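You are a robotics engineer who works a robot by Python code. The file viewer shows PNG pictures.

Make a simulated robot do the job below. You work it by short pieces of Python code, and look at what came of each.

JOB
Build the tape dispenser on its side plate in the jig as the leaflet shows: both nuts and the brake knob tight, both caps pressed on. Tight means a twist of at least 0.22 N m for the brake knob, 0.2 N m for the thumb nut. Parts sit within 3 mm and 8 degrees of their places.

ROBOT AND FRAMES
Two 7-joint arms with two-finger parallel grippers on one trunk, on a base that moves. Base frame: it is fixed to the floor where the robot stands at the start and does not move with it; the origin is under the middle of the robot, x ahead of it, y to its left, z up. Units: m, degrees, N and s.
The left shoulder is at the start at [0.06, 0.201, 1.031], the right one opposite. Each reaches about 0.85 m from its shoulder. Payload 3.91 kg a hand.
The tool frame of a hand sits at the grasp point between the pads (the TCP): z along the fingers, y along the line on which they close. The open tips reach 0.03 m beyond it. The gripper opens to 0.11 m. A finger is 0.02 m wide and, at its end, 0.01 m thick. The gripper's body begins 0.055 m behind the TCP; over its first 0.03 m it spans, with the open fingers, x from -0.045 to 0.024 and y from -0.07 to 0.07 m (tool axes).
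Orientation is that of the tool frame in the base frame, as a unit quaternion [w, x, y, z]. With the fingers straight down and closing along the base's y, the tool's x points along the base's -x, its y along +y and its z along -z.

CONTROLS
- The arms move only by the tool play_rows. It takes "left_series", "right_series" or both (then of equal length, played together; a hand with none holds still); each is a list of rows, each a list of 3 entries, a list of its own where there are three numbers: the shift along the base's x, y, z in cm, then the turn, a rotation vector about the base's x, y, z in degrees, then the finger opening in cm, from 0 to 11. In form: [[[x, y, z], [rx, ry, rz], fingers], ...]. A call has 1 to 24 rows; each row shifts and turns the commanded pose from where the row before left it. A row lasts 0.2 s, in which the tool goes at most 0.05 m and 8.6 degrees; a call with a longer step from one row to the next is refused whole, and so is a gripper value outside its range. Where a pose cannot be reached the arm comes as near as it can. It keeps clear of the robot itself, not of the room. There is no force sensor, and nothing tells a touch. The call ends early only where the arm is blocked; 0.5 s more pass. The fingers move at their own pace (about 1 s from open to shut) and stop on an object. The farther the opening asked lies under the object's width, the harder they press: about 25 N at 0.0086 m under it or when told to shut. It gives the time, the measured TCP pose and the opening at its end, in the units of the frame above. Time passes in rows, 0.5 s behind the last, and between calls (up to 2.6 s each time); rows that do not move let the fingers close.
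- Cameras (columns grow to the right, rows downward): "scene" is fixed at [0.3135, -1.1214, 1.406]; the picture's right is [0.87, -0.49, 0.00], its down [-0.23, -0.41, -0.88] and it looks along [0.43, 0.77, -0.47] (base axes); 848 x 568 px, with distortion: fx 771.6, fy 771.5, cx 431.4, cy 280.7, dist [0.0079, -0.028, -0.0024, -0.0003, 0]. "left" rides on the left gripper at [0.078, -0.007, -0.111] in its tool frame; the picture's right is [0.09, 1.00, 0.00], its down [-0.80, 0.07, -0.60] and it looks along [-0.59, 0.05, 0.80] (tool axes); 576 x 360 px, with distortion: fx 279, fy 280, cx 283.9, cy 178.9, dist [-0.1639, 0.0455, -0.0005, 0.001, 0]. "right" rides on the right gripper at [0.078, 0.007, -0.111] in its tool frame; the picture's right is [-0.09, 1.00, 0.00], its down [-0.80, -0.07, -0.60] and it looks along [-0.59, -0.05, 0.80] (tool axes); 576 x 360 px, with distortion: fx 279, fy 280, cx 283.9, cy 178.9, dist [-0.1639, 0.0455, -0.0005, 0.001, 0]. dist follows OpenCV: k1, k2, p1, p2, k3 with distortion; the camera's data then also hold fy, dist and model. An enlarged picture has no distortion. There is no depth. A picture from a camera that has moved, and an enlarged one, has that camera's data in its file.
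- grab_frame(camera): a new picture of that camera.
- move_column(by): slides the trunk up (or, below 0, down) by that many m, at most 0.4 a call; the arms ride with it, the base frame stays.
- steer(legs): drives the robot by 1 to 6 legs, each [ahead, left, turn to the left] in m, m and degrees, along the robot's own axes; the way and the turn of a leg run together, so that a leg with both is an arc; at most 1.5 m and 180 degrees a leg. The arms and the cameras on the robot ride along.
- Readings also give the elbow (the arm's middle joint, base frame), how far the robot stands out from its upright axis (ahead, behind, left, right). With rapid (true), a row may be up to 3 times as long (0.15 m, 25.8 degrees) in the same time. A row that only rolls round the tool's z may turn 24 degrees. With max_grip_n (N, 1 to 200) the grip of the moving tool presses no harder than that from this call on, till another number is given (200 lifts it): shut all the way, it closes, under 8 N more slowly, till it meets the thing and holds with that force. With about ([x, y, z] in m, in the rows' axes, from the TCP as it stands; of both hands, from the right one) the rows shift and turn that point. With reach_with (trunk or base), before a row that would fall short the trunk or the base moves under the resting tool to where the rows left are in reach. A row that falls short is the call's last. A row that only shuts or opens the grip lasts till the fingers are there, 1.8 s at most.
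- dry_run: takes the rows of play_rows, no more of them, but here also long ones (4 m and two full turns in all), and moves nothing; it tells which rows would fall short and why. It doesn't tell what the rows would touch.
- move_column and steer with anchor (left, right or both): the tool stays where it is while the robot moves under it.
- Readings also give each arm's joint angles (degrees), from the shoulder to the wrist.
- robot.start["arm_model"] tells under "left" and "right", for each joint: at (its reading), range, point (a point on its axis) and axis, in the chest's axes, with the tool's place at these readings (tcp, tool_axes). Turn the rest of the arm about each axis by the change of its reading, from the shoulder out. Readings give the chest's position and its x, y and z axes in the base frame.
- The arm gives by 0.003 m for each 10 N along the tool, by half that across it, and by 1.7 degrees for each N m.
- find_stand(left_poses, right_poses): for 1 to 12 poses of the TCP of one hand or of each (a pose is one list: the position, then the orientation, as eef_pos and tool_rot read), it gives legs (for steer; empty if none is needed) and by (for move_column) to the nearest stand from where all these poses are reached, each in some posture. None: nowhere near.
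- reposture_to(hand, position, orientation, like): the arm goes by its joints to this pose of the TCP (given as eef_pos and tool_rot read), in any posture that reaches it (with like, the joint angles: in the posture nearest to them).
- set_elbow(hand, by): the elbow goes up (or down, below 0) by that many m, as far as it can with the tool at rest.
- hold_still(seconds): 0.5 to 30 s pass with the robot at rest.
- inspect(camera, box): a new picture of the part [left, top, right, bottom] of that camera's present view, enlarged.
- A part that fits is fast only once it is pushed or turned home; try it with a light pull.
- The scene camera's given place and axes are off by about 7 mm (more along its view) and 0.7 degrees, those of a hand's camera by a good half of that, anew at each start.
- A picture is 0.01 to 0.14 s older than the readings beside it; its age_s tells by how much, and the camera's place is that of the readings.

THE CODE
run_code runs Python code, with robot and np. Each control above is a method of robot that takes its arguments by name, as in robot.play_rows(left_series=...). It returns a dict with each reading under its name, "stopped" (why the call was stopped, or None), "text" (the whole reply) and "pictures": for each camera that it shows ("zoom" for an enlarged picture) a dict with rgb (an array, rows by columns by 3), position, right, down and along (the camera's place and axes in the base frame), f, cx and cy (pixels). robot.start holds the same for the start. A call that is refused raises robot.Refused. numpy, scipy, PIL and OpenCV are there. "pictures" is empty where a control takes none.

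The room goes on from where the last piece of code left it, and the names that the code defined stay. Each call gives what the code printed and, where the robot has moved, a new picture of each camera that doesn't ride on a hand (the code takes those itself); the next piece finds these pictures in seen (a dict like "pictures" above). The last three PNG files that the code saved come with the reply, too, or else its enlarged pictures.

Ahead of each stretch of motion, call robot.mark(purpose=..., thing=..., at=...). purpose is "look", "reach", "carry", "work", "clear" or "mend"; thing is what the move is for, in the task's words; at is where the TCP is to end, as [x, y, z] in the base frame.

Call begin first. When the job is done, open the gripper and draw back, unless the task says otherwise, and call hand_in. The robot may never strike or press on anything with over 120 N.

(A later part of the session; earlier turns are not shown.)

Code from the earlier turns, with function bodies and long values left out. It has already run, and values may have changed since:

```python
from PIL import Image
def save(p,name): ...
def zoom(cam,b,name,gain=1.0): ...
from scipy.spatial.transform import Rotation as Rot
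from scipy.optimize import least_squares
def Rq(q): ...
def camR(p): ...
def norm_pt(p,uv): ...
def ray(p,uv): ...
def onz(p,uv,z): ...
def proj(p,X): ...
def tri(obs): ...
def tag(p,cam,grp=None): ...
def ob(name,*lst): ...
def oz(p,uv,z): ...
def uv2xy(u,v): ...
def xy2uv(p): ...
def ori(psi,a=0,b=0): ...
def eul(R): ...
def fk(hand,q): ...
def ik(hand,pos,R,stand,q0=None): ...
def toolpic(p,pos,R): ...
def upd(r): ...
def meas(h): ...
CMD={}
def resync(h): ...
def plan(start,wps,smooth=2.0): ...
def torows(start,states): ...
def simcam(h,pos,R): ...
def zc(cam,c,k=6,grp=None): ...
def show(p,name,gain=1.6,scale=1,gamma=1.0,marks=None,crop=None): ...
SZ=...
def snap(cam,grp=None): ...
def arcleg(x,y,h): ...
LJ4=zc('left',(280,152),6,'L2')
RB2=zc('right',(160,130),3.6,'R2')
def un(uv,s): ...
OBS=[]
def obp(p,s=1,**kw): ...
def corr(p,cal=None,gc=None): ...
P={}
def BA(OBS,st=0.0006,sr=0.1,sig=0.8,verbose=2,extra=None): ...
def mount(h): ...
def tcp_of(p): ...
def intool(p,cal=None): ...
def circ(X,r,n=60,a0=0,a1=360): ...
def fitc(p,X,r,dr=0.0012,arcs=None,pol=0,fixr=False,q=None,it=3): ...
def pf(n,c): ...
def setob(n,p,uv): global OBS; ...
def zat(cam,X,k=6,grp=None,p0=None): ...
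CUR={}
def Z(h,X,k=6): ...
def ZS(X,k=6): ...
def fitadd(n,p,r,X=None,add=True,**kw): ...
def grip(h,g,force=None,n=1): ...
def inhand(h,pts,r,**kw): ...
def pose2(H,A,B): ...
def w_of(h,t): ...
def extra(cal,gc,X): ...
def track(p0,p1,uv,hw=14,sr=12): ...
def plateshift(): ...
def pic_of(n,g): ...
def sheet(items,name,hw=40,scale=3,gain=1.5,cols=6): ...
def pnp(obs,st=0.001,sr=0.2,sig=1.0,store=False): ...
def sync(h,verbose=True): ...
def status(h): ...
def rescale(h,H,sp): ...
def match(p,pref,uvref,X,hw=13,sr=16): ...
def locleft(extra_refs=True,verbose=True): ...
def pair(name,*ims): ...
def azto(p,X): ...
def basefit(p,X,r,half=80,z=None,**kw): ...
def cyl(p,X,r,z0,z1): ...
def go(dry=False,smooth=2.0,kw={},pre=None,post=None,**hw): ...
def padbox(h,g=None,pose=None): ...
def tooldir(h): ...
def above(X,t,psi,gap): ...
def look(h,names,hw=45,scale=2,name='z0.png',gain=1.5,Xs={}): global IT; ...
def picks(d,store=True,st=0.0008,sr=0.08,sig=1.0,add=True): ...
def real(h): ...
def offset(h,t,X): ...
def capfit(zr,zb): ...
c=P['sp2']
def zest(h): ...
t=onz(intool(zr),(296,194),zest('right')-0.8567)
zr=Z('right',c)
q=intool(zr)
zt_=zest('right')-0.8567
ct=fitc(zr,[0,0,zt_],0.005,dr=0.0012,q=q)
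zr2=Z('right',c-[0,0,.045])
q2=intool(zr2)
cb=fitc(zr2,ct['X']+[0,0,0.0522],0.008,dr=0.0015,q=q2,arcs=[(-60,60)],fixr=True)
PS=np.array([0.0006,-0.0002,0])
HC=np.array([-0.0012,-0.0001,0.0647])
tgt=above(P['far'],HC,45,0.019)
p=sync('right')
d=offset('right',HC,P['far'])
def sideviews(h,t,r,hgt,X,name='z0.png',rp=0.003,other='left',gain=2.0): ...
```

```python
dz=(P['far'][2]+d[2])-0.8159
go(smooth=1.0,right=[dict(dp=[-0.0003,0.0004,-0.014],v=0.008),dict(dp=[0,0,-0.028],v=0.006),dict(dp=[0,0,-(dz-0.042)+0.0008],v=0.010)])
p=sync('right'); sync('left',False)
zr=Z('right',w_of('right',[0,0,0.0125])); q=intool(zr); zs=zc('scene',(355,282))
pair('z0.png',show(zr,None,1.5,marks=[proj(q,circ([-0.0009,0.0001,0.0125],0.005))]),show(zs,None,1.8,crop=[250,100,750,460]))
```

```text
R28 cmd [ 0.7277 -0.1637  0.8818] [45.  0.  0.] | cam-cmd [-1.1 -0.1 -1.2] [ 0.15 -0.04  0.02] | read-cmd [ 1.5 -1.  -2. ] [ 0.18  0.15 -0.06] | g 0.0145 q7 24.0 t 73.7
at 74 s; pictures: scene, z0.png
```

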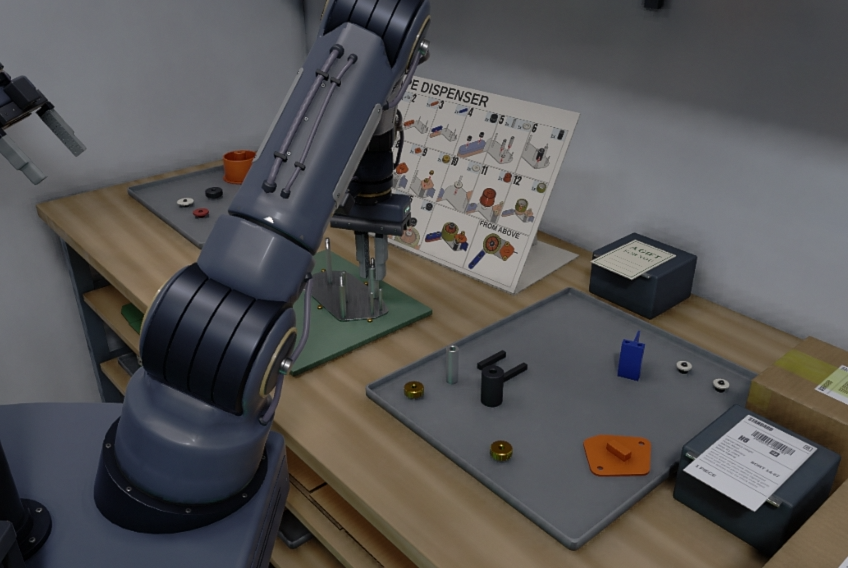

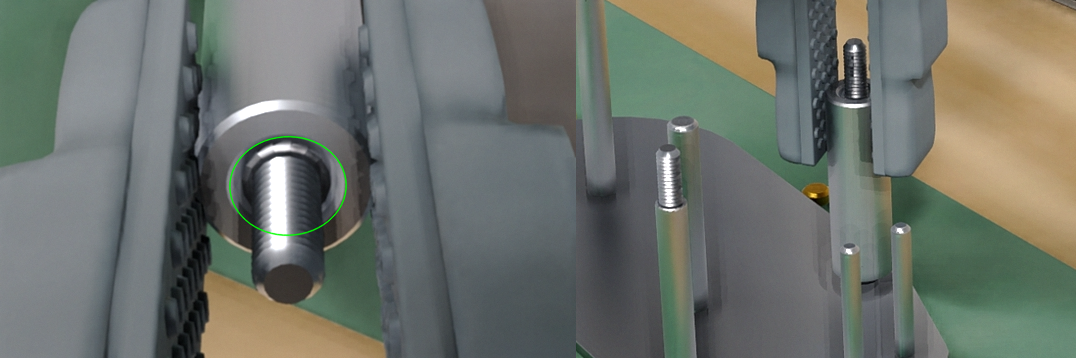

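```python
c=P['sp1']; tgt=[c[0],c[1],0.8695]
robot.mark(purpose='reach',thing='second spacer',at=tgt)
go(pre=0.032,right=[dict(z=0.925,v=0.03),dict(p=[0.729,-0.20,0.94]),dict(p=[c[0],c[1]+0.015,0.935]),dict(p=[c[0],c[1],0.915]),dict(p=tgt,v=0.016)])
p=sync('right'); sync('left',False)
zr=Z('right',c); q=intool(zr)
def topfit(h,X,r,dr=0.003,**kw):
    """circle of radius r at the world height X[2], in the tool frame"""
    z=Z(h,X); q=intool(z); a,R=tcp_of(CUR[h]); t=R.T@(X-a); t[2]=zest(h)-X[2]
    best=None
    for dx in (-dr/2,0,dr/2):
        for dy in (-dr/2,0,dr/2):
            c=fitc(z,t+[dx,dy,0],r,dr=dr/2,q=q,fixr=True,**kw)
            if best is None or c['mad']<best['mad']: best=c
    best['pic']=z; print('in tool mm',(best['X']*1000).round(2),'mad',round(best['mad'],3)); return best
ct=topfit('right',c,0.00495)
show(ct['pic'],'z0.png',1.5,marks=[ct['ring']])
```

```text
R29 cmd [ 0.7328 -0.4003  0.8695] [45.  0.  0.] | cam-cmd [ 0.7 -3.  -1.6] [ 0.02 -0.03 -0.09] | read-cmd [ 0.8 -2.2 -2.3] [ 0.18  0.15 -0.06] | g 0.0323 q7 -3.0 t 77.4
in tool mm [-1.5   2.73 11.25] mad 0.102
at 77 s; pictures: scene, z0.png
```

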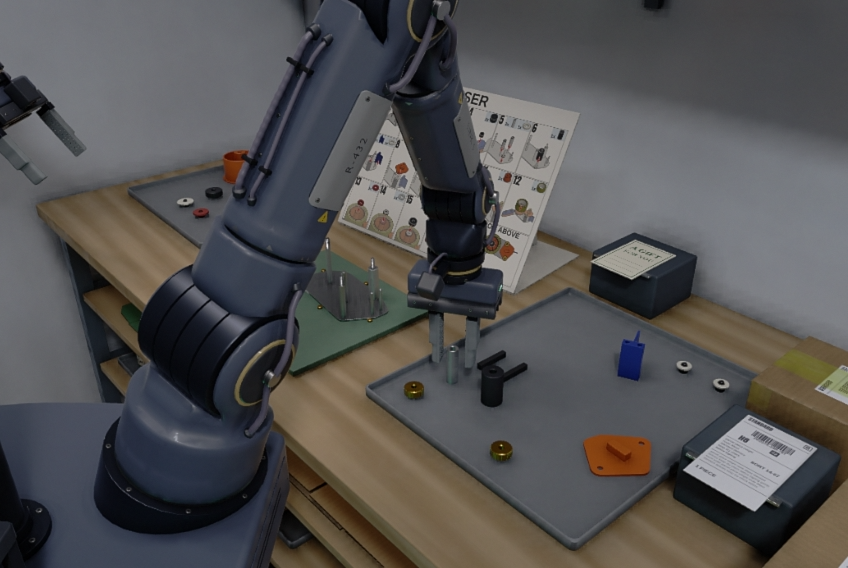

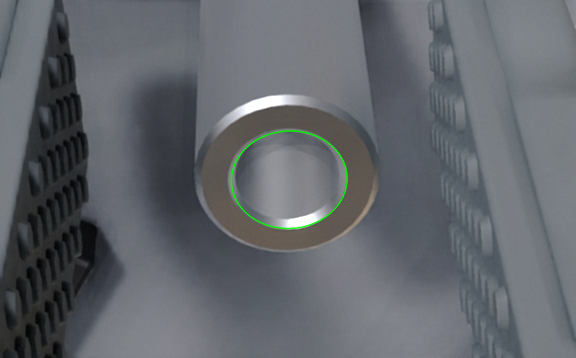

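```python
t=ct['X']; go(smooth=0,right=[dict(dp=tooldir('right')@[t[0]*0.7,t[1]*0.8,0],g=0.026,n=1)],post=0.004)
p=sync('right'); ct=topfit('right',c,0.00495)
zr2=Z('right',c-[0,0,.045]); q2=intool(zr2)
cb=fitc(zr2,ct['X']+[0,0,0.0512],0.008,dr=0.0015,q=q2,arcs=[(-60,60)],fixr=True); pf('base',cb)
pair('z0.png',show(ct['pic'],None,1.5,marks=[ct['ring']]),show(zr2,None,1.5,marks=[cb['ring']]))
```

```text
R30 cmd [ 0.732  -0.398   0.8695] [45.  0.  0.] | cam-cmd [ 0.7 -2.9 -1.6] [0.16 0.05 0.03] | read-cmd [ 1.1 -3.  -1.4] [ 0.18  0.15 -0.06] | g 0.0148 q7 -2.4 t 78.8
in tool mm [-0.32 -0.03 11.7 ] mad 0.061
base [-0.0005 -0.0001  0.0629] dia mm 16.0 mad 0.055
at 79 s; pictures: scene, z0.png
```

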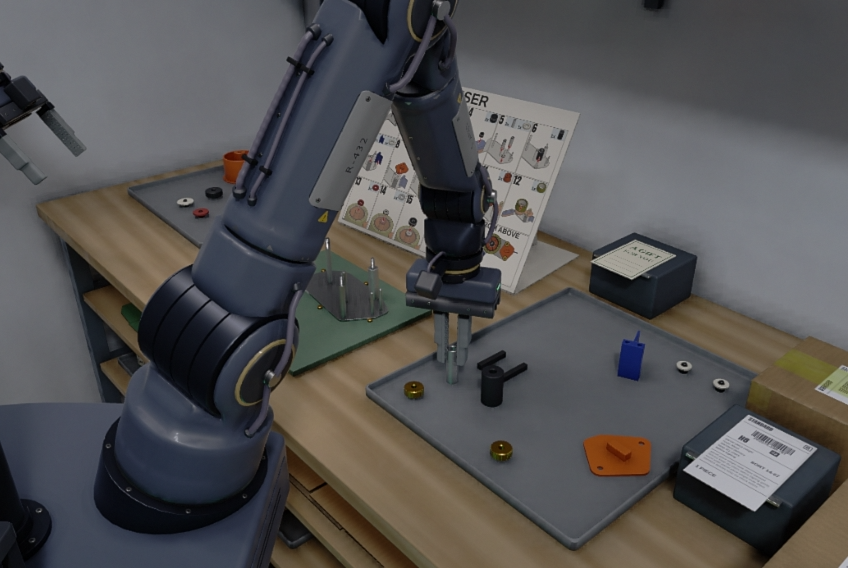

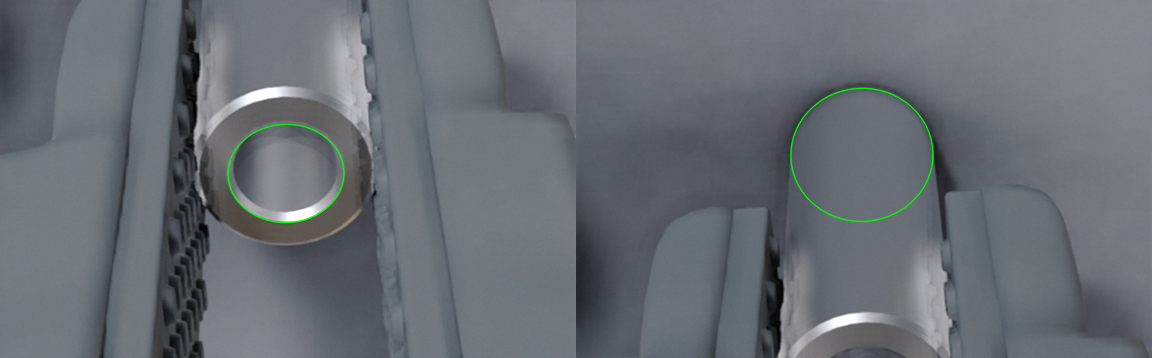

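```python
HC=np.array([-0.0004,-0.0001,0.0638])
tgt=above(P['mid'],HC,45,0.020); print(tgt)
robot.mark(purpose='carry',thing='second spacer',at=[tgt[0],tgt[1],0.880])
go(right=[dict(z=0.925,v=0.03),dict(p=[0.718,-0.32,0.98]),dict(p=[tgt[0],tgt[1],0.985]),dict(p=tgt,v=0.012)])
p=sync('right'); sync('left',False)
look('right',['mid','near','b1','b2','far','br6','br4','axle'],hw=40)
```

```text
[ 0.6839 -0.1563  0.9528]
R31 cmd [ 0.6839 -0.1563  0.9528] [45.  0.  0.] | cam-cmd [ 2.5 -2.5 -1.7] [ 0.08  0.07 -0.1 ] | read-cmd [ 2.4 -1.5 -3. ] [ 0.18  0.15 -0.06] | g 0.0148 q7 29.8 t 81.8
tile 160 px; marks at 80
at 82 s; pictures: scene, z0.png
```

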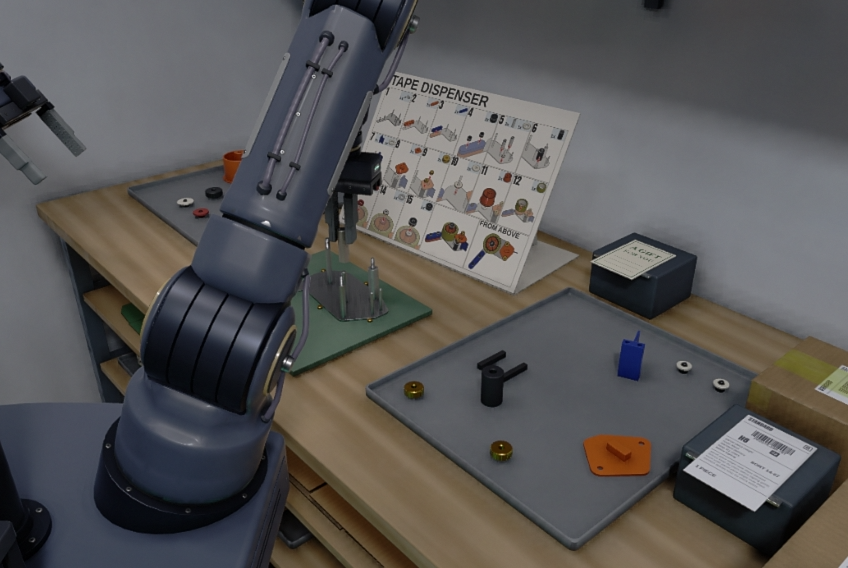

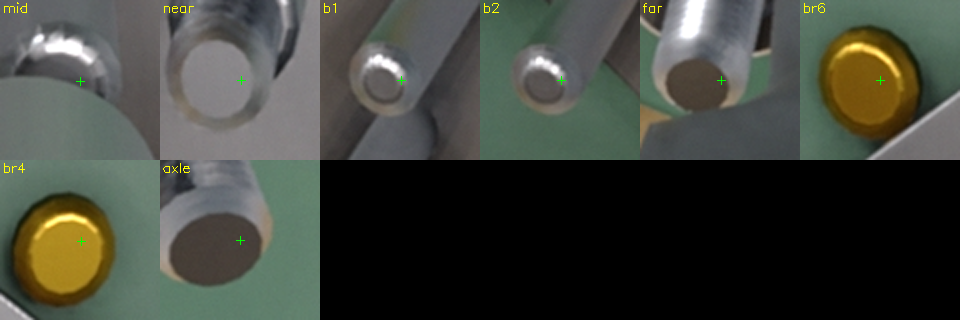

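```python
picks(dict(mid=(60,86),near=(216,79),b1=(381,84),b2=(543,85),far=(697,84),br6=(866,84),br4=(68,254),axle=(215,249)),add=False)
d=offset('right',HC,P['mid'])
def rebase(h):
    a,R=real(h); CMD[h][:3]=a
rebase('right')
go(smooth=1.0,right=[dict(dp=[-d[0],-d[1],-d[2]+0.004],v=0.006)])
p=sync('right'); sync('left',False)
look('right',['near','b1','b2','br6','br4','axle'],hw=40,name='z1.png')
```

```text
R31 shift mm [-0.72  1.25 -0.07] rot deg [-0.16  0.07  0.14] sd [0.23 0.23 0.2 ] [0.06 0.06 0.05] res [-0.7  0.6  0.8  2.7  0.5 -0.4 -0.4 -1.1  0.3  0.  -0.6  0.2 -1.4 -2.7  1.3 -0.3]
real-cmd [ 1.5 -1.4 -2. ] [45.23  0.23 -0.16] | part - target mm [ 1.48 -1.75 18.02]
R32 cmd [ 0.684  -0.156   0.9368] [45.  0.  0.] | cam-cmd [-1.7  0.1 -0.4] [0.12 0.07 0.02] | read-cmd [-0.9 -0.3 -0.4] [ 0.18  0.26 -0.02] | g 0.0148 q7 30.5 t 82.9
tile 160 px; marks at 80
at 83 s; pictures: scene, z1.png
```

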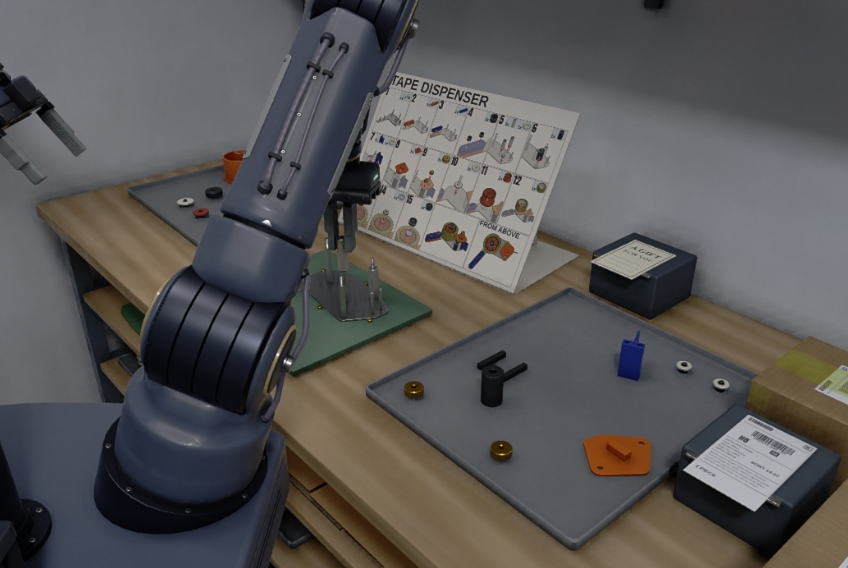

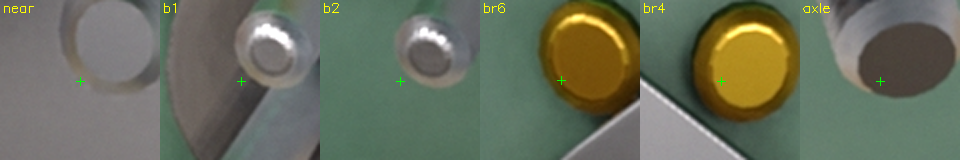

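```python
picks(dict(near=(114,41),b1=(271,52),b2=(432,55),br6=(590,58),br4=(748,66),axle=(907,60)),add=False,st=0.001,sr=0.1)
d=offset('right',HC,P['mid'])
locleft(); sideviews('right',HC,0.008,0.02,P['mid'],rp=0.0025)
```

```text
R32 shift mm [2.3  0.22 1.23] rot deg [-0.28  0.01  0.13] sd [0.24 0.25 0.2 ] [0.07 0.07 0.05] res [ 0.9  2.3  0.1  0.9 -1.7 -0.6 -0.4 -0.2  0.5 -2.1  0.2 -0.9]
real-cmd [ 0.4 -0.1  0.5] [45.25  0.28 -0.17] | part - target mm [ 0.4  -0.17  4.55]
skip br2 0.78; skip br3 0.5; L25 shift mm [-1.13 -0.06  0.54] rot deg [-0.    0.   -0.05] sd [0.68 0.64 0.65] [0.06 0.06 0.06] res [ 0.3  0.1 -0.3 -0.1]
at 83 s; pictures: z0.png
```

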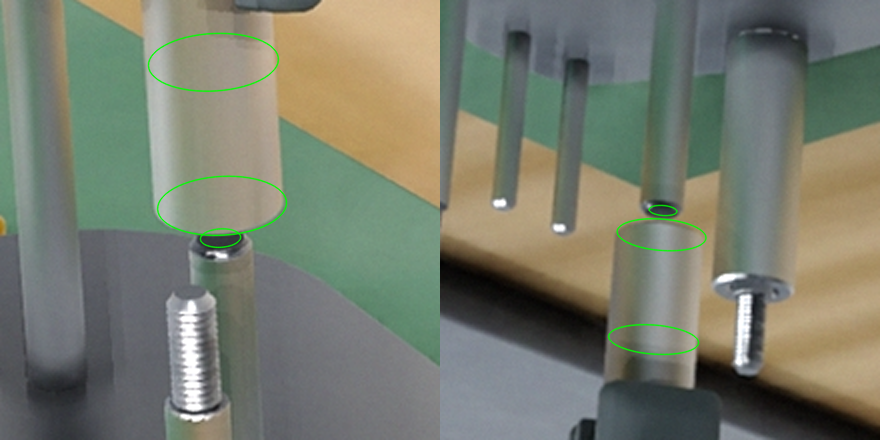

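```python
rebase('right'); dz=(P['mid'][2]+d[2])-0.8159
go(smooth=1.0,right=[dict(dp=[0,0.0004,-0.003],v=0.004),dict(dp=[0,0,-0.012],v=0.005),dict(dp=[0,0,-(dz-0.015)+0.0005],v=0.010)])
p=sync('right'); sync('left',False)
zr=Z('right',w_of('right',[0,0,0.0117])); q=intool(zr); zs=zc('scene',(355,282)); zl=Z('left',P['mid']-[0,0,.02])
pair('z0.png',show(zr,None,1.5,marks=[proj(q,circ([-0.0003,0.0,0.0117],0.005))]),show(zs,None,1.8,crop=[200,150,700,510]),show(zl,None,2))
# dimensions of the washers on their pegs
for n,p_ in [('w1',SZ['far']),('w2',SZ['far']),('w1',RB2),('w2',RB2)]:
    a_=azto(p_,P[n]); c_=fitc(p_,P[n]*[1,1,0]+[0,0,0.8153],0.0098,dr=0.0012,arcs=[(a_+80,a_+280)],pol=-1); pf(n,c_)
```

```text
R33 cmd [ 0.6844 -0.1557  0.8802] [45.  0.  0.] | cam-cmd [-0.7  1.9 -1.1] [ 0.14  0.14 -0.03] | read-cmd [-1.2  1.3 -2.1] [0.18 0.36 0.03] | g 0.0148 q7 32.2 t 85.4
w1 [ 1.0182 -0.5297  0.8153] dia mm 19.83 mad 0.082
w2 [ 1.0303 -0.5833  0.8153] dia mm 19.79 mad 0.081
w1 [ 1.0182 -0.5304  0.8153] dia mm 20.05 mad 0.061
w2 [ 1.0302 -0.584   0.8153] dia mm 20.04 mad 0.078
at 85 s; pictures: scene, z0.png
```

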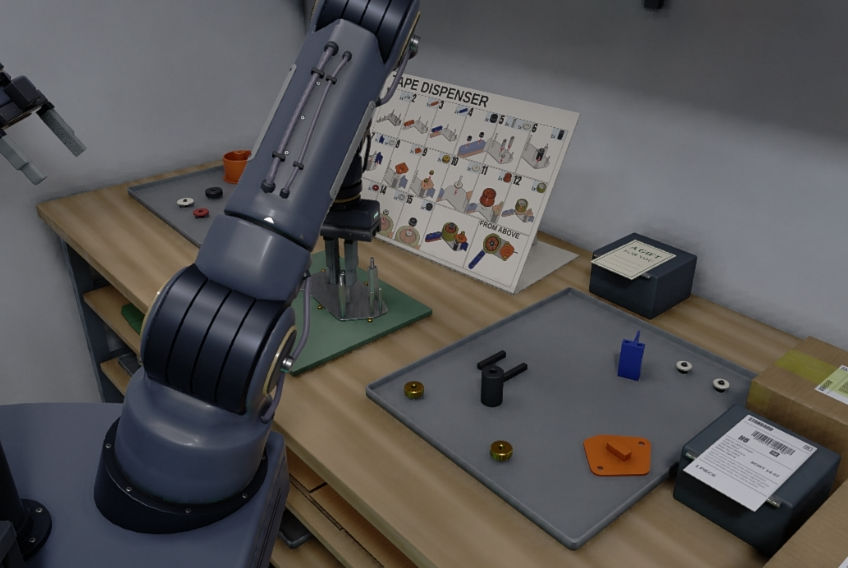

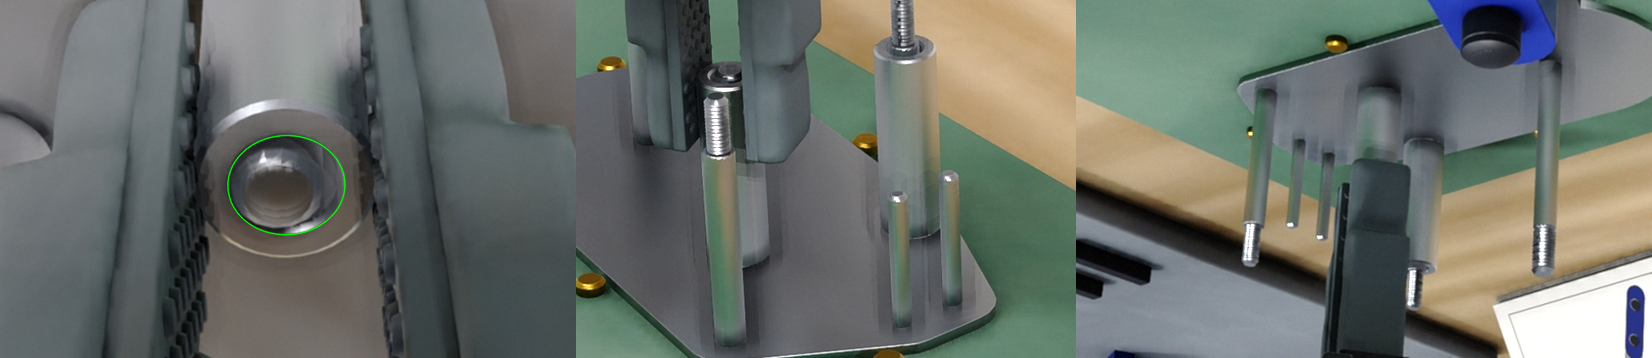

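```python
P['w1']=np.array([1.0182,-0.530,0.8153]); P['w2']=np.array([1.0302,-0.5836,0.8153])
c=P['w1']; tgt=[c[0],c[1],0.8435]
robot.mark(purpose='reach',thing='first small washer',at=tgt)
go(pre=0.032,right=[dict(z=0.93,v=0.03),dict(p=[0.715,-0.19,0.945]),dict(p=[c[0]-0.02,c[1]+0.022,0.935],psi=25,g=0.034),dict(p=[c[0],c[1],0.895]),dict(p=tgt,v=0.014)])
p=sync('right'); sync('left',False)
ct=topfit('right',c,0.0099,pol=-1,arcs=[(90,270)]); cf=fitc(ct['pic'],ct['X'],0.0099,dr=0.0008,q=intool(ct['pic']),pol=-1); pf('free',cf)
zs=ZS(c+[0,0,.01])
pair('z0.png',show(ct['pic'],None,1.2,marks=[ct['ring']]),show(zs,None,1.8,marks=[proj(corr(zs),b) for b in padbox('right')]+[proj(corr(zs),circ(c,.01))],crop=[200,100,700,460]))
show(p,'z1.png',1.5,1.5)
```

```text
R34 cmd [ 1.0182 -0.53    0.8435] [25.  0.  0.] | cam-cmd [ 0.6  1.3 -1.2] [-0.19  0.07 -0.05] | read-cmd [ 0.2  0.8 -0.6] [-0.04  0.02 -0.11] | g 0.0338 q7 -22.0 t 90.6
in tool mm [ 0.81 -0.59 27.61] mad 0.023
free [ 0.0013 -0.0006  0.0276] dia mm 20.45 mad 0.118
at 91 s; pictures: scene, z0.png, z1.png
```

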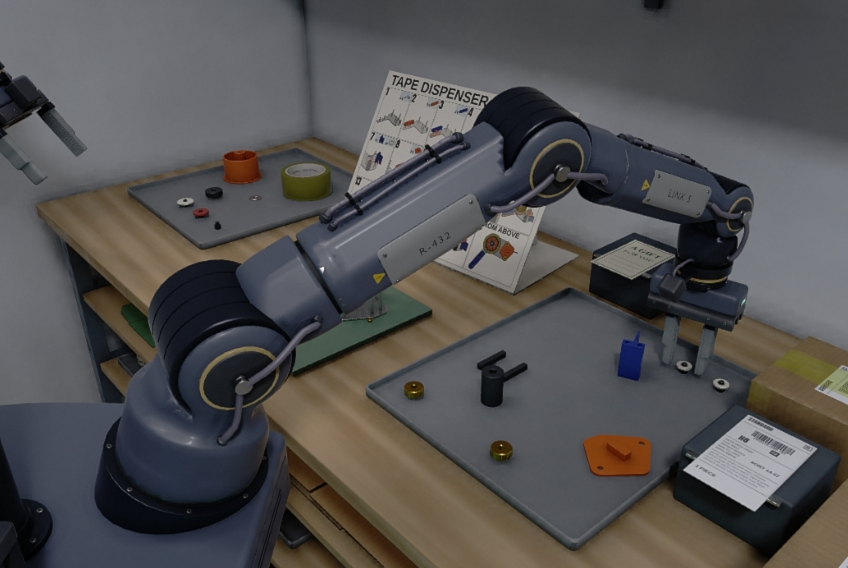

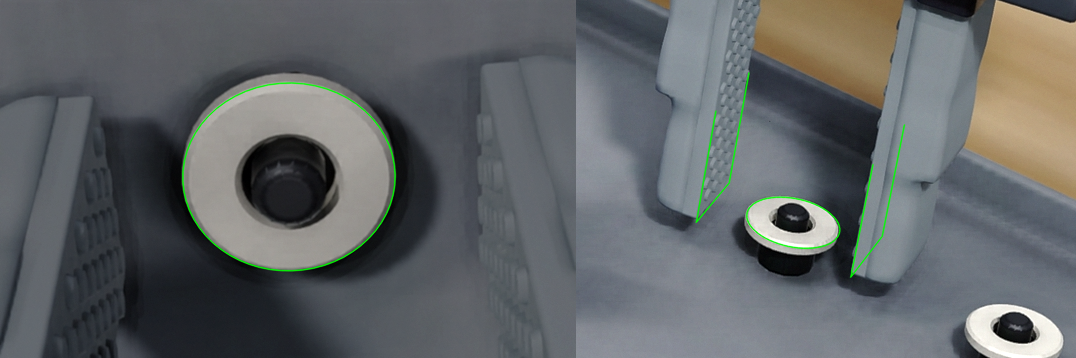

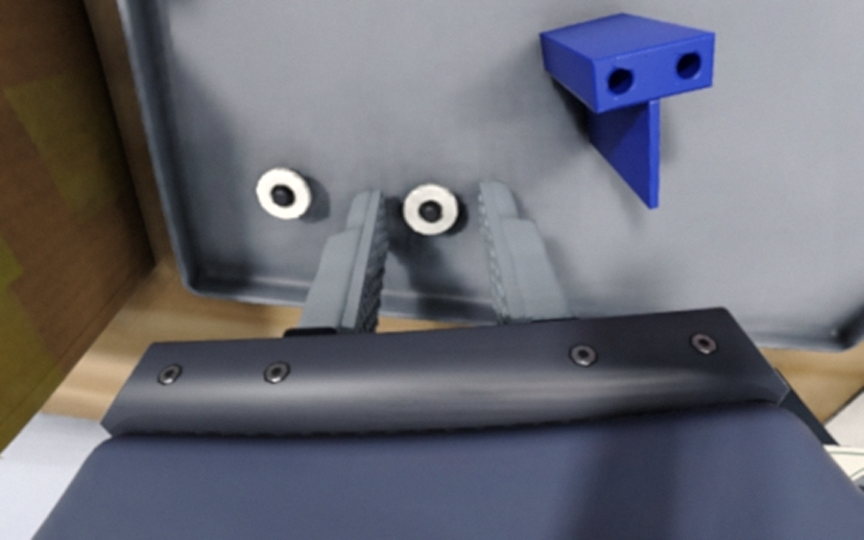

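```python
KB=Z('right',(P['k1']+P['k2'])/2+[0.008,0.005,-0.01],3.5); pw2=Z('right',P['w2'])
t=ct['X']; go(smooth=0,right=[dict(dp=tooldir('right')@[t[0],t[1],0.0017],g=0.029,n=1)],post=0.008)
p=sync('right')
ct=topfit('right',c,0.0099,pol=-1,arcs=[(120,240)]); ci=fitc(ct['pic'],ct['X'],0.0048,dr=0.0008,q=intool(ct['pic'])); pf('bore',ci)
zs=ZS(c+[0,0,.01])
pair('z0.png',show(ct['pic'],None,1.2,marks=[ct['ring'],ci['ring']]),show(zs,None,1.8,2,crop=[300,220,560,400]))
```

```text
R35 cmd [ 1.0177 -0.5309  0.8418] [25.  0.  0.] | cam-cmd [-0.4  0.7  0.4] [-0.03  0.05 -0.13] | read-cmd [ 1.2  1.3 -2. ] [-0.04  0.25 -0.06] | g 0.0185 q7 -22.1 t 91.4
in tool mm [-0.54  0.01 26.02] mad 0.023
bore [-0.0005  0.      0.026 ] dia mm 8.93 mad 0.063
at 91 s; pictures: scene, z0.png
```

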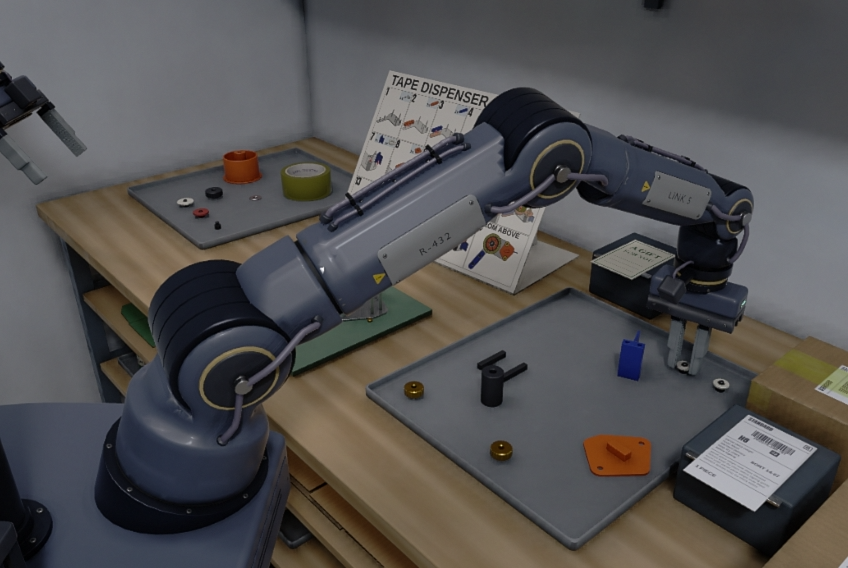

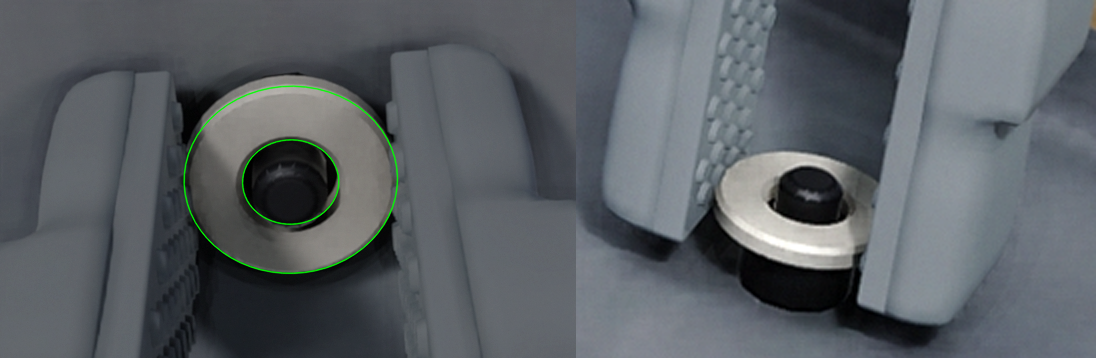

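```python
HC=np.array([-0.0005,0.0,0.0285])
tgt=above(P['near'],HC,25,0.013); print(tgt)
robot.mark(purpose='carry',thing='first small washer',at=[tgt[0],tgt[1],0.848])
go(right=[dict(dp=[0,0,0.012],v=0.008),dict(z=0.91,v=0.035),dict(p=[0.975,-0.49,0.95]),dict(p=[tgt[0],tgt[1],0.958]),dict(p=tgt,v=0.011)])
p=sync('right'); sync('left',False)
look('right',['near','b1','b2','mid','br6','br4','axle','br3'],hw=45,name='z1.png')
z=Z('right',w_of('right',HC)); q=intool(z); pair('z0.png',show(z,None,1.2,marks=[proj(q,circ(HC-[0,0,.0025],.0099))]),show(p,None,1.3))
```

```text
[ 0.6651 -0.1942  0.9255]
R36 cmd [ 0.6651 -0.1942  0.9255] [25.  0.  0.] | cam-cmd [-1.2  0.8 -0.6] [-0.1   0.02 -0.19] | read-cmd [ 0.2 -0.2  0.2] [-0.04  0.27 -0.17] | g 0.0185 q7 51.8 t 95.7
tile 180 px; marks at 90
at 96 s; pictures: scene, z1.png, z0.png
```

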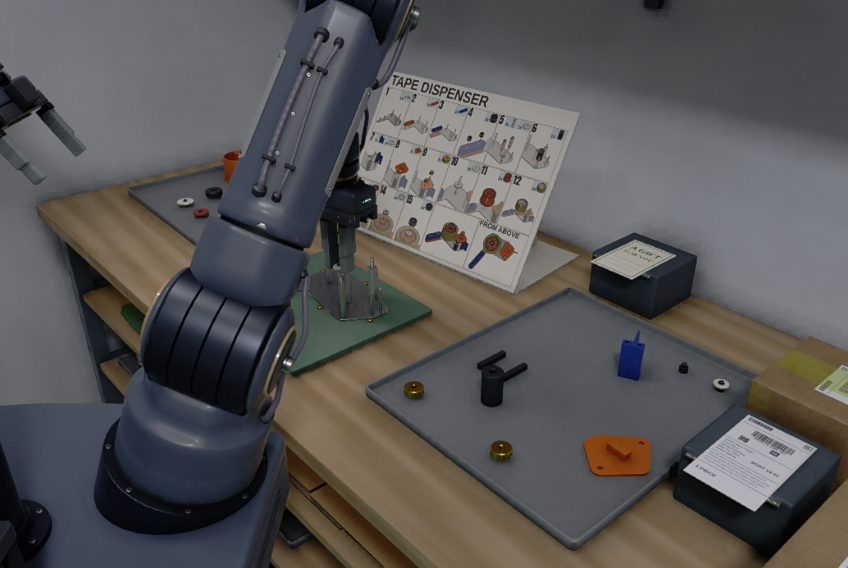

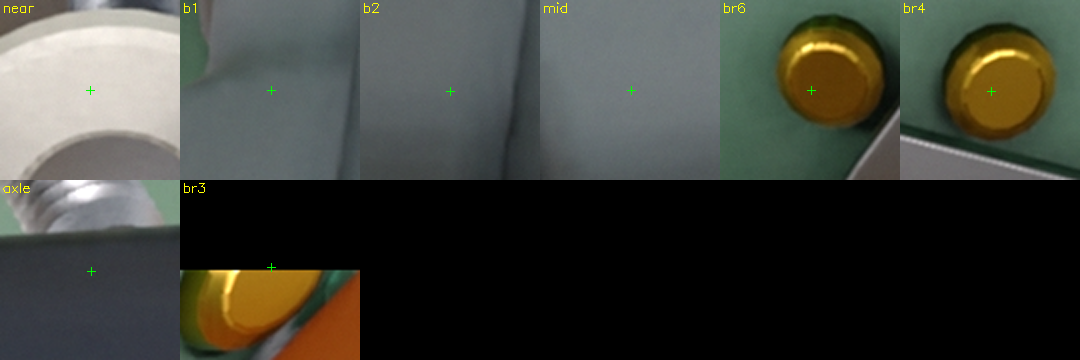

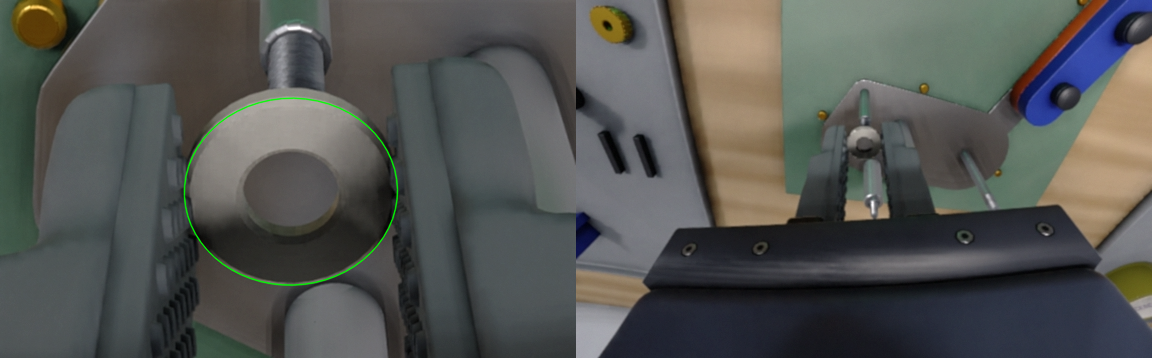

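```python
look('right',['br6','br4','far','nut1','br1'],hw=45,name='z1.png')
```

```text
tile 180 px; marks at 90
at 96 s; pictures: z1.png
```

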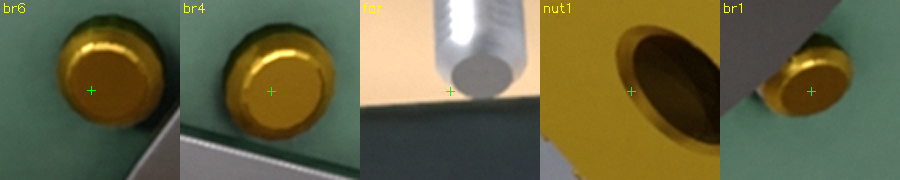

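```python
picks(dict(br6=(109,80),br4=(282,92),far=(482,77),nut1=(678,91),br1=(811,88)),add=False,st=0.001,sr=0.1)
d=offset('right',HC,P['near'])
z=Z('right',P['near']-[0,0,.016]); Xs=P['near']*[1,1,0]+[0,0,0.869]; a_=azto(z,Xs)
c_=fitc(z,Xs,0.004,dr=0.001,fixr=True,arcs=[(a_-110,a_+110)]); pf('shoulder',c_); print(P['near'])
show(z,'z1.png',1.5,2,marks=[c_['ring']],crop=[200,100,380,260])
locleft(); sideviews('right',HC,0.01,0.0025,P['near'],rp=0.002)
```

```text
R36 shift mm [ 0.46 -2.01  2.07] rot deg [0.06 0.11 0.12] sd [0.34 0.25 0.17] [0.05 0.09 0.03] res [ 3.   2.7  1.8 -0.5 -4.5 -1.  -0.8  0.4  1.2 -1.6]
real-cmd [-0.9 -1.   1.3] [25.02  0.09 -0.09] | part - target mm [-0.97 -1.03 14.34]
shoulder [ 0.6658 -0.1934  0.869 ] dia mm 8.0 mad 0.17
[ 0.6655 -0.194   0.884 ]
skip br2 0.75; skip br3 0.47; L28 shift mm [-0.56 -0.24 -0.23] rot deg [ 0.01  0.03 -0.03] sd [0.68 0.64 0.65] [0.06 0.06 0.06] res [ 0.   0.  -0.1 -0. ]
at 96 s; pictures: z1.png, z0.png
```

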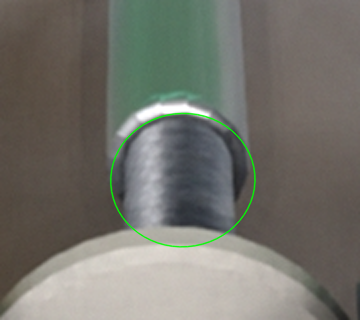

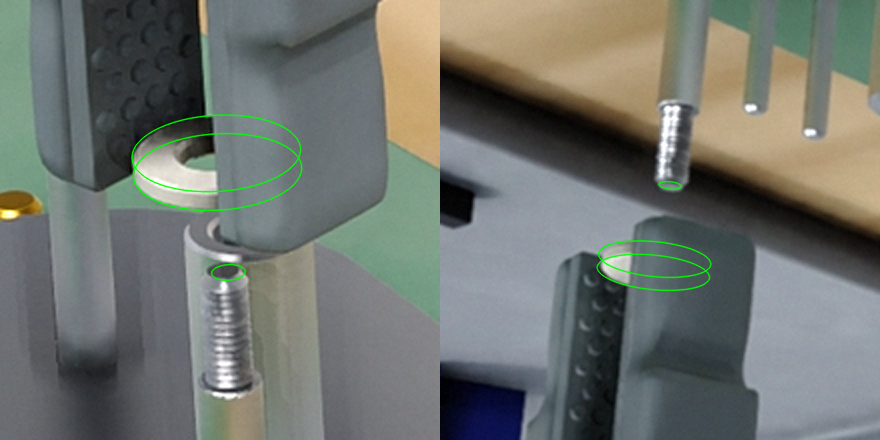

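```python
P['near']=P['near']+[-0.0004,0.00016,0]; d=offset('right',HC,P['near']); rebase('right')
go(smooth=1.0,right=[dict(dp=[-d[0],-d[1],-d[2]+0.003],v=0.006),dict(dp=[0,0,-0.014],v=0.005)])
p=sync('right'); sync('left',False)
z=Z('right',w_of('right',HC)); q=intool(z); zs=ZS(P['near'])
pair('z0.png',show(z,None,1.4,marks=[proj(q,circ(HC-[0,0,.0025],.0099)),proj(q,circ(HC-[0,0,.011],.002))]),show(zs,None,1.8,2,crop=[300,200,560,380]))
```

```text
real-cmd [-0.9 -1.   1.3] [25.02  0.09 -0.09] | part - target mm [-0.57 -1.19 14.34]
R37 cmd [ 0.6647 -0.194   0.9015] [25.  0.  0.] | cam-cmd [ 0.5  1.7 -0.8] [-0.21  0.   -0.12] | read-cmd [-1.   1.4 -1.9] [-0.04  0.14 -0.09] | g 0.0185 q7 52.9 t 97.3
at 97 s; pictures: scene, z0.png
```

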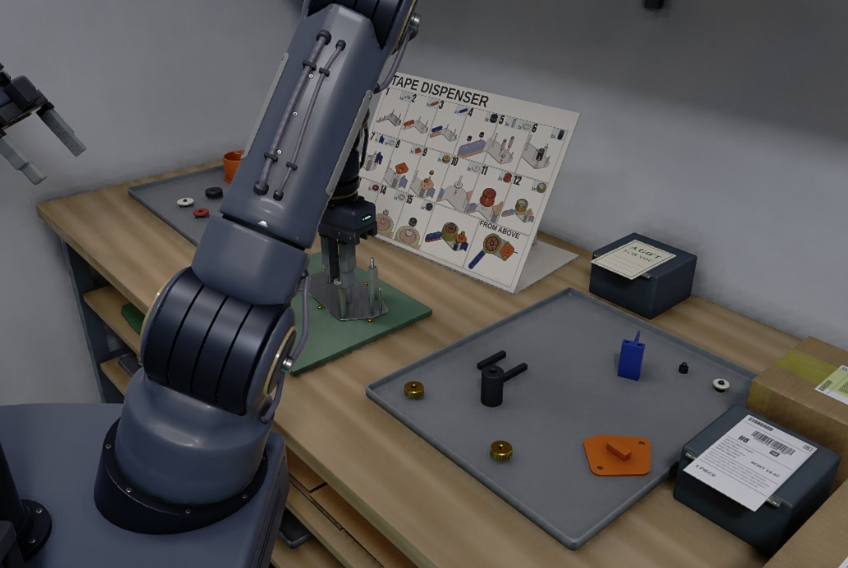

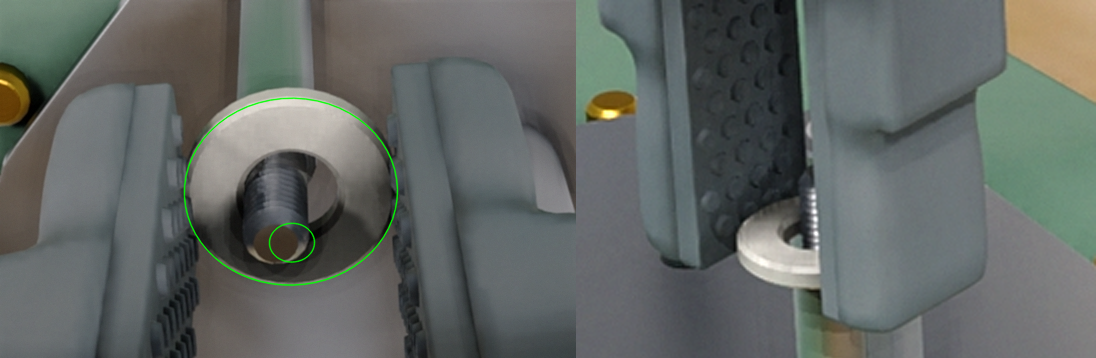

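```python
go(smooth=0.6,right=[dict(dp=tooldir('right')@[0,-0.0011,0],n=1.2),dict(dp=[0,0,-0.012],v=0.004)])
p=sync('right')
z=Z('right',w_of('right',HC-[0,0,.008])); q=intool(z); zs=ZS(P['near']-[0,0,.015])
hs=zest('right')-0.8842
pair('z0.png',show(z,None,1.4,marks=[proj(q,circ(HC-[0,0,.0025],.0099)),proj(q,circ([HC[0],0,hs],.002))]),show(zs,None,1.8,2,crop=[300,200,560,380]))
```

```text
R38 cmd [ 0.6652 -0.195   0.8895] [25.  0.  0.] | cam-cmd [ 1.3  0.6 -1.9] [-0.09 -0.08 -0.23] | read-cmd [-0.5  1.  -1.7] [-0.04  0.27 -0.17] | g 0.0185 q7 53.1 t 98.7
at 99 s; pictures: scene, z0.png
```

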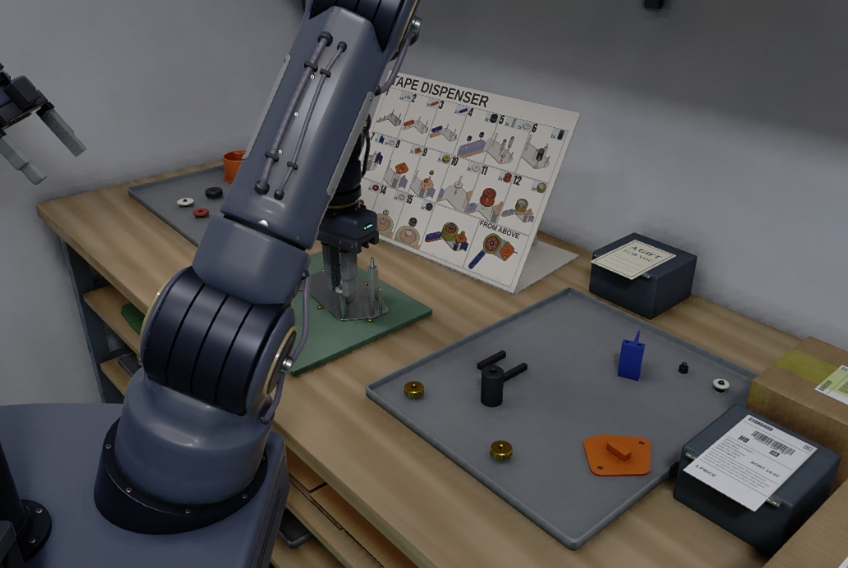

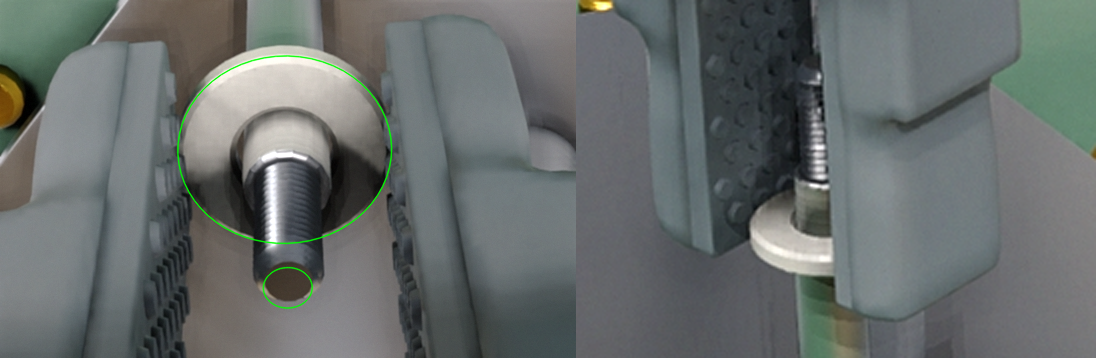

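```python
go(smooth=1.0,right=[dict(dp=[0,0,-0.0395],v=0.010)])
p=sync('right'); sync('left',False)
z=Z('right',w_of('right',HC-[0,0,.008])); q=intool(z); zs=ZS(P['near']-[0,0,.055])
pair('z0.png',show(z,None,1.4,marks=[proj(q,circ(HC-[0,0,.0025],.0099))]),show(zs,None,1.8,2,crop=[300,220,560,400]))
```

```text
R39 cmd [ 0.6652 -0.195   0.85  ] [25.  0.  0.] | cam-cmd [-1.3  1.1 -0.3] [-0.17  0.09 -0.2 ] | read-cmd [-1.3  0.2 -2.1] [-0.04  0.27 -0.17] | g 0.0185 q7 54.9 t 99.9
at 100 s; pictures: scene, z0.png
```

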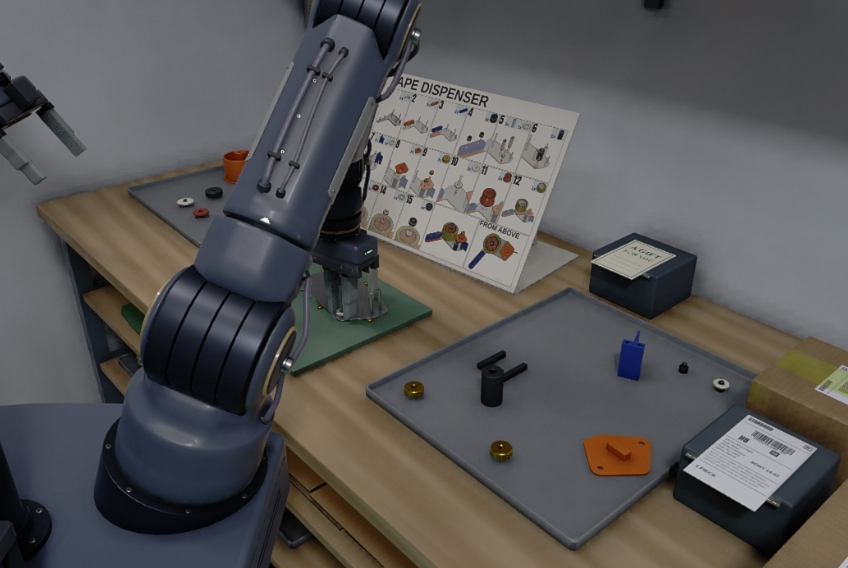

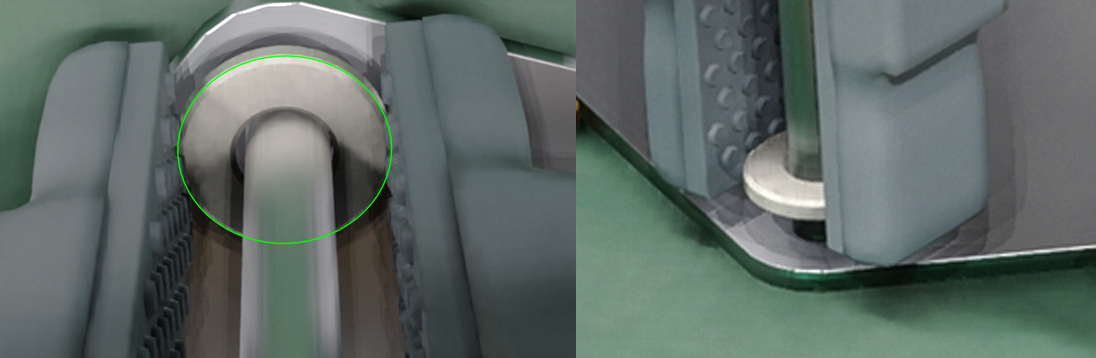

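```python
c=P['roller']; tgt=[c[0],c[1],0.866]
robot.mark(purpose='reach',thing='roller',at=tgt)
go(pre=0.030,right=[dict(z=0.925,v=0.03),dict(p=[0.675,-0.225,0.94]),dict(p=[c[0]-0.005,c[1]+0.015,0.93],g=0.044),dict(p=[c[0],c[1],0.905]),dict(p=tgt,v=0.014)])
p=sync('right'); sync('left',False)
ct=topfit('right',c,0.0053,dr=0.004)
zl=Z('left',P['near']-[0,0,.045])
pair('z0.png',show(ct['pic'],None,3,marks=[ct['ring']]),show(zl,None,2))
```

```text
R40 cmd [ 0.7555 -0.4621  0.866 ] [25.  0.  0.] | cam-cmd [1.  1.4 0.6] [0.07 0.09 0.29] | read-cmd [ 1.5 -0.4  1.4] [-0.04  0.17  0.27] | g 0.0434 q7 0.3 t 104.2
in tool mm [ 1.86  0.2  15.82] mad 0.094
at 104 s; pictures: scene, z0.png
```

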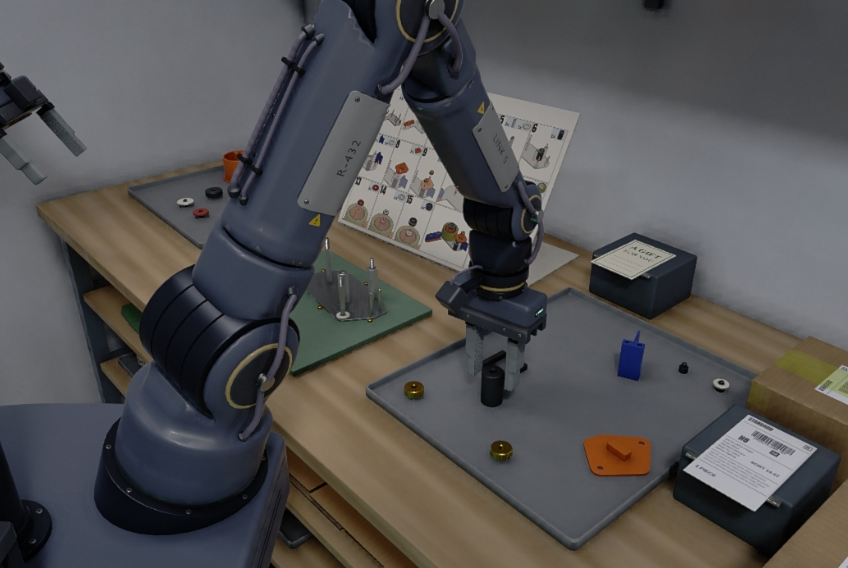

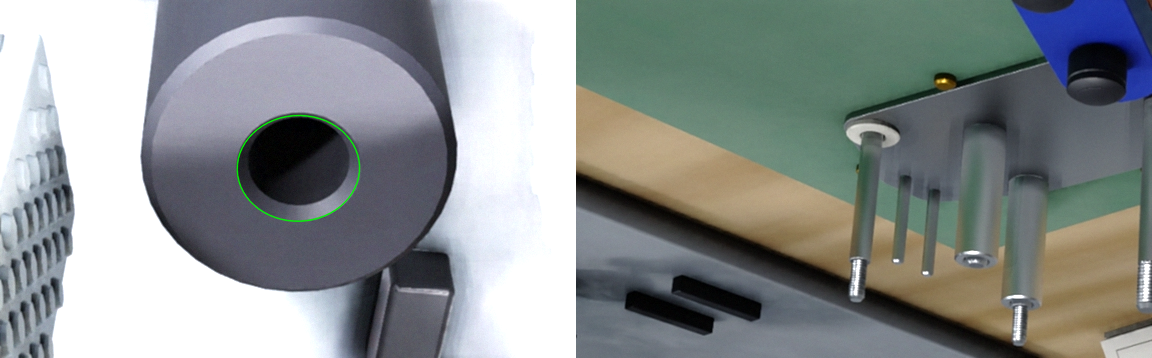

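```python
PINS=['near','far','mid','b1','b2','axle']
REFS={n:[(o[1],o[2]) for o in OBS if o[0]==n and (o[1] is SZ['cluster'] or o[1] is LJ4)] for n in PINS}
def platepose(names=('near','far','b1','b2','axle'),useleft=True):
    if useleft: locleft(verbose=False)
    obs=[]; zs=zc('scene',(355,282))
    for n in names:
        for pr,uv in REFS[n]:
            if pr['cam']=='left' and not useleft: continue
            X0=P[n+'_0']; uv0=proj(corr(pr),X0)[0]; z=zs if pr['cam']=='scene' else Z('left',X0)
            u,sc=match(z,pr,uv0,X0,hw=12,sr=8)
            if sc>0.8: obs.append((n,z,u))
    c0=P['mid_0']
    def T(x,X): return c0+Rot.from_euler('z',x[2]).as_matrix()@(X-c0)+[x[0],x[1],0]
    def f(x): return np.r_[np.concatenate([(proj(corr(z),T(x,P[n+'_0']))[0]-u)/[0.4,0.8] for n,z,u in obs]),x[:2]/0.0006,x[2]/0.005]
    s=least_squares(f,np.zeros(3),x_scale=1e-3,loss='soft_l1')
    print('plate shift mm',(s.x[:2]*1000).round(2),'deg',np.degrees(s.x[2]).round(2),[(n,z['cam'][0],e.round(1).tolist()) for (n,z,u),e in zip(obs,s.fun[:-3].reshape(-1,2))])
    for n in PINS: P[n]=T(s.x,P[n+'_0'])
platepose()
t=ct['X']; go(smooth=0,right=[dict(dp=tooldir('right')@[t[0]*0.7,t[1]*0.8,0.001],g=0.037,n=1)],post=0.014)
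p=sync('right'); ct=topfit('right',c,0.0054)
co=fitc(ct['pic'],ct['X']+[0,0,.001],0.0137,dr=0.001,q=intool(ct['pic']),arcs=[(100,260)]); pf('outer',co)
zr2=Z('right',c-[0,0,.04]); q2=intool(zr2)
cb=fitc(zr2,ct['X']+[0,0,0.046],co['r'],dr=0.0015,q=q2,arcs=[(-60,60)],fixr=True); pf('base',cb)
pair('z0.png',show(ct['pic'],None,2.5,marks=[ct['ring'],co['ring']]),show(zr2,None,2,marks=[cb['ring']]))
```

```text
L31 shift mm [-0.56  0.01 -0.19] rot deg [-0.01  0.03 -0.01] sd [0.68 0.64 0.65] [0.06 0.06 0.06] res [ 0.1 -0.1 -0.1  0. ]
plate shift mm [-0.44 -0.01] deg -0.18 [('near', 'l', [-0.6, -0.9]), ('far', 's', [0.6, -0.7]), ('far', 'l', [0.7, -0.9]), ('b1', 's', [0.2, -0.4]), ('b1', 'l', [-0.7, -1.0]), ('b2', 's', [0.3, -0.4]), ('b2', 'l', [-0.7, -0.6]), ('axle', 's', [-0.5, -0.2]), ('axle', 'l', [0.8, -1.5])]
R41 cmd [ 0.7543 -0.4625  0.865 ] [25.  0.  0.] | cam-cmd [-0.7  0.4  0.8] [-0.06 -0.07  0.14] | read-cmd [ 0.3  1.3 -0.4] [0.18 0.09 0.14] | g 0.0267 q7 0.5 t 104.9
in tool mm [-1.36  0.04 13.99] mad 0.073
outer [-0.0012  0.      0.015 ] dia mm 27.79 mad 0.03
base [-0.0016 -0.0002  0.06  ] dia mm 27.79 mad 0.02
at 105 s; pictures: scene, z0.png
```

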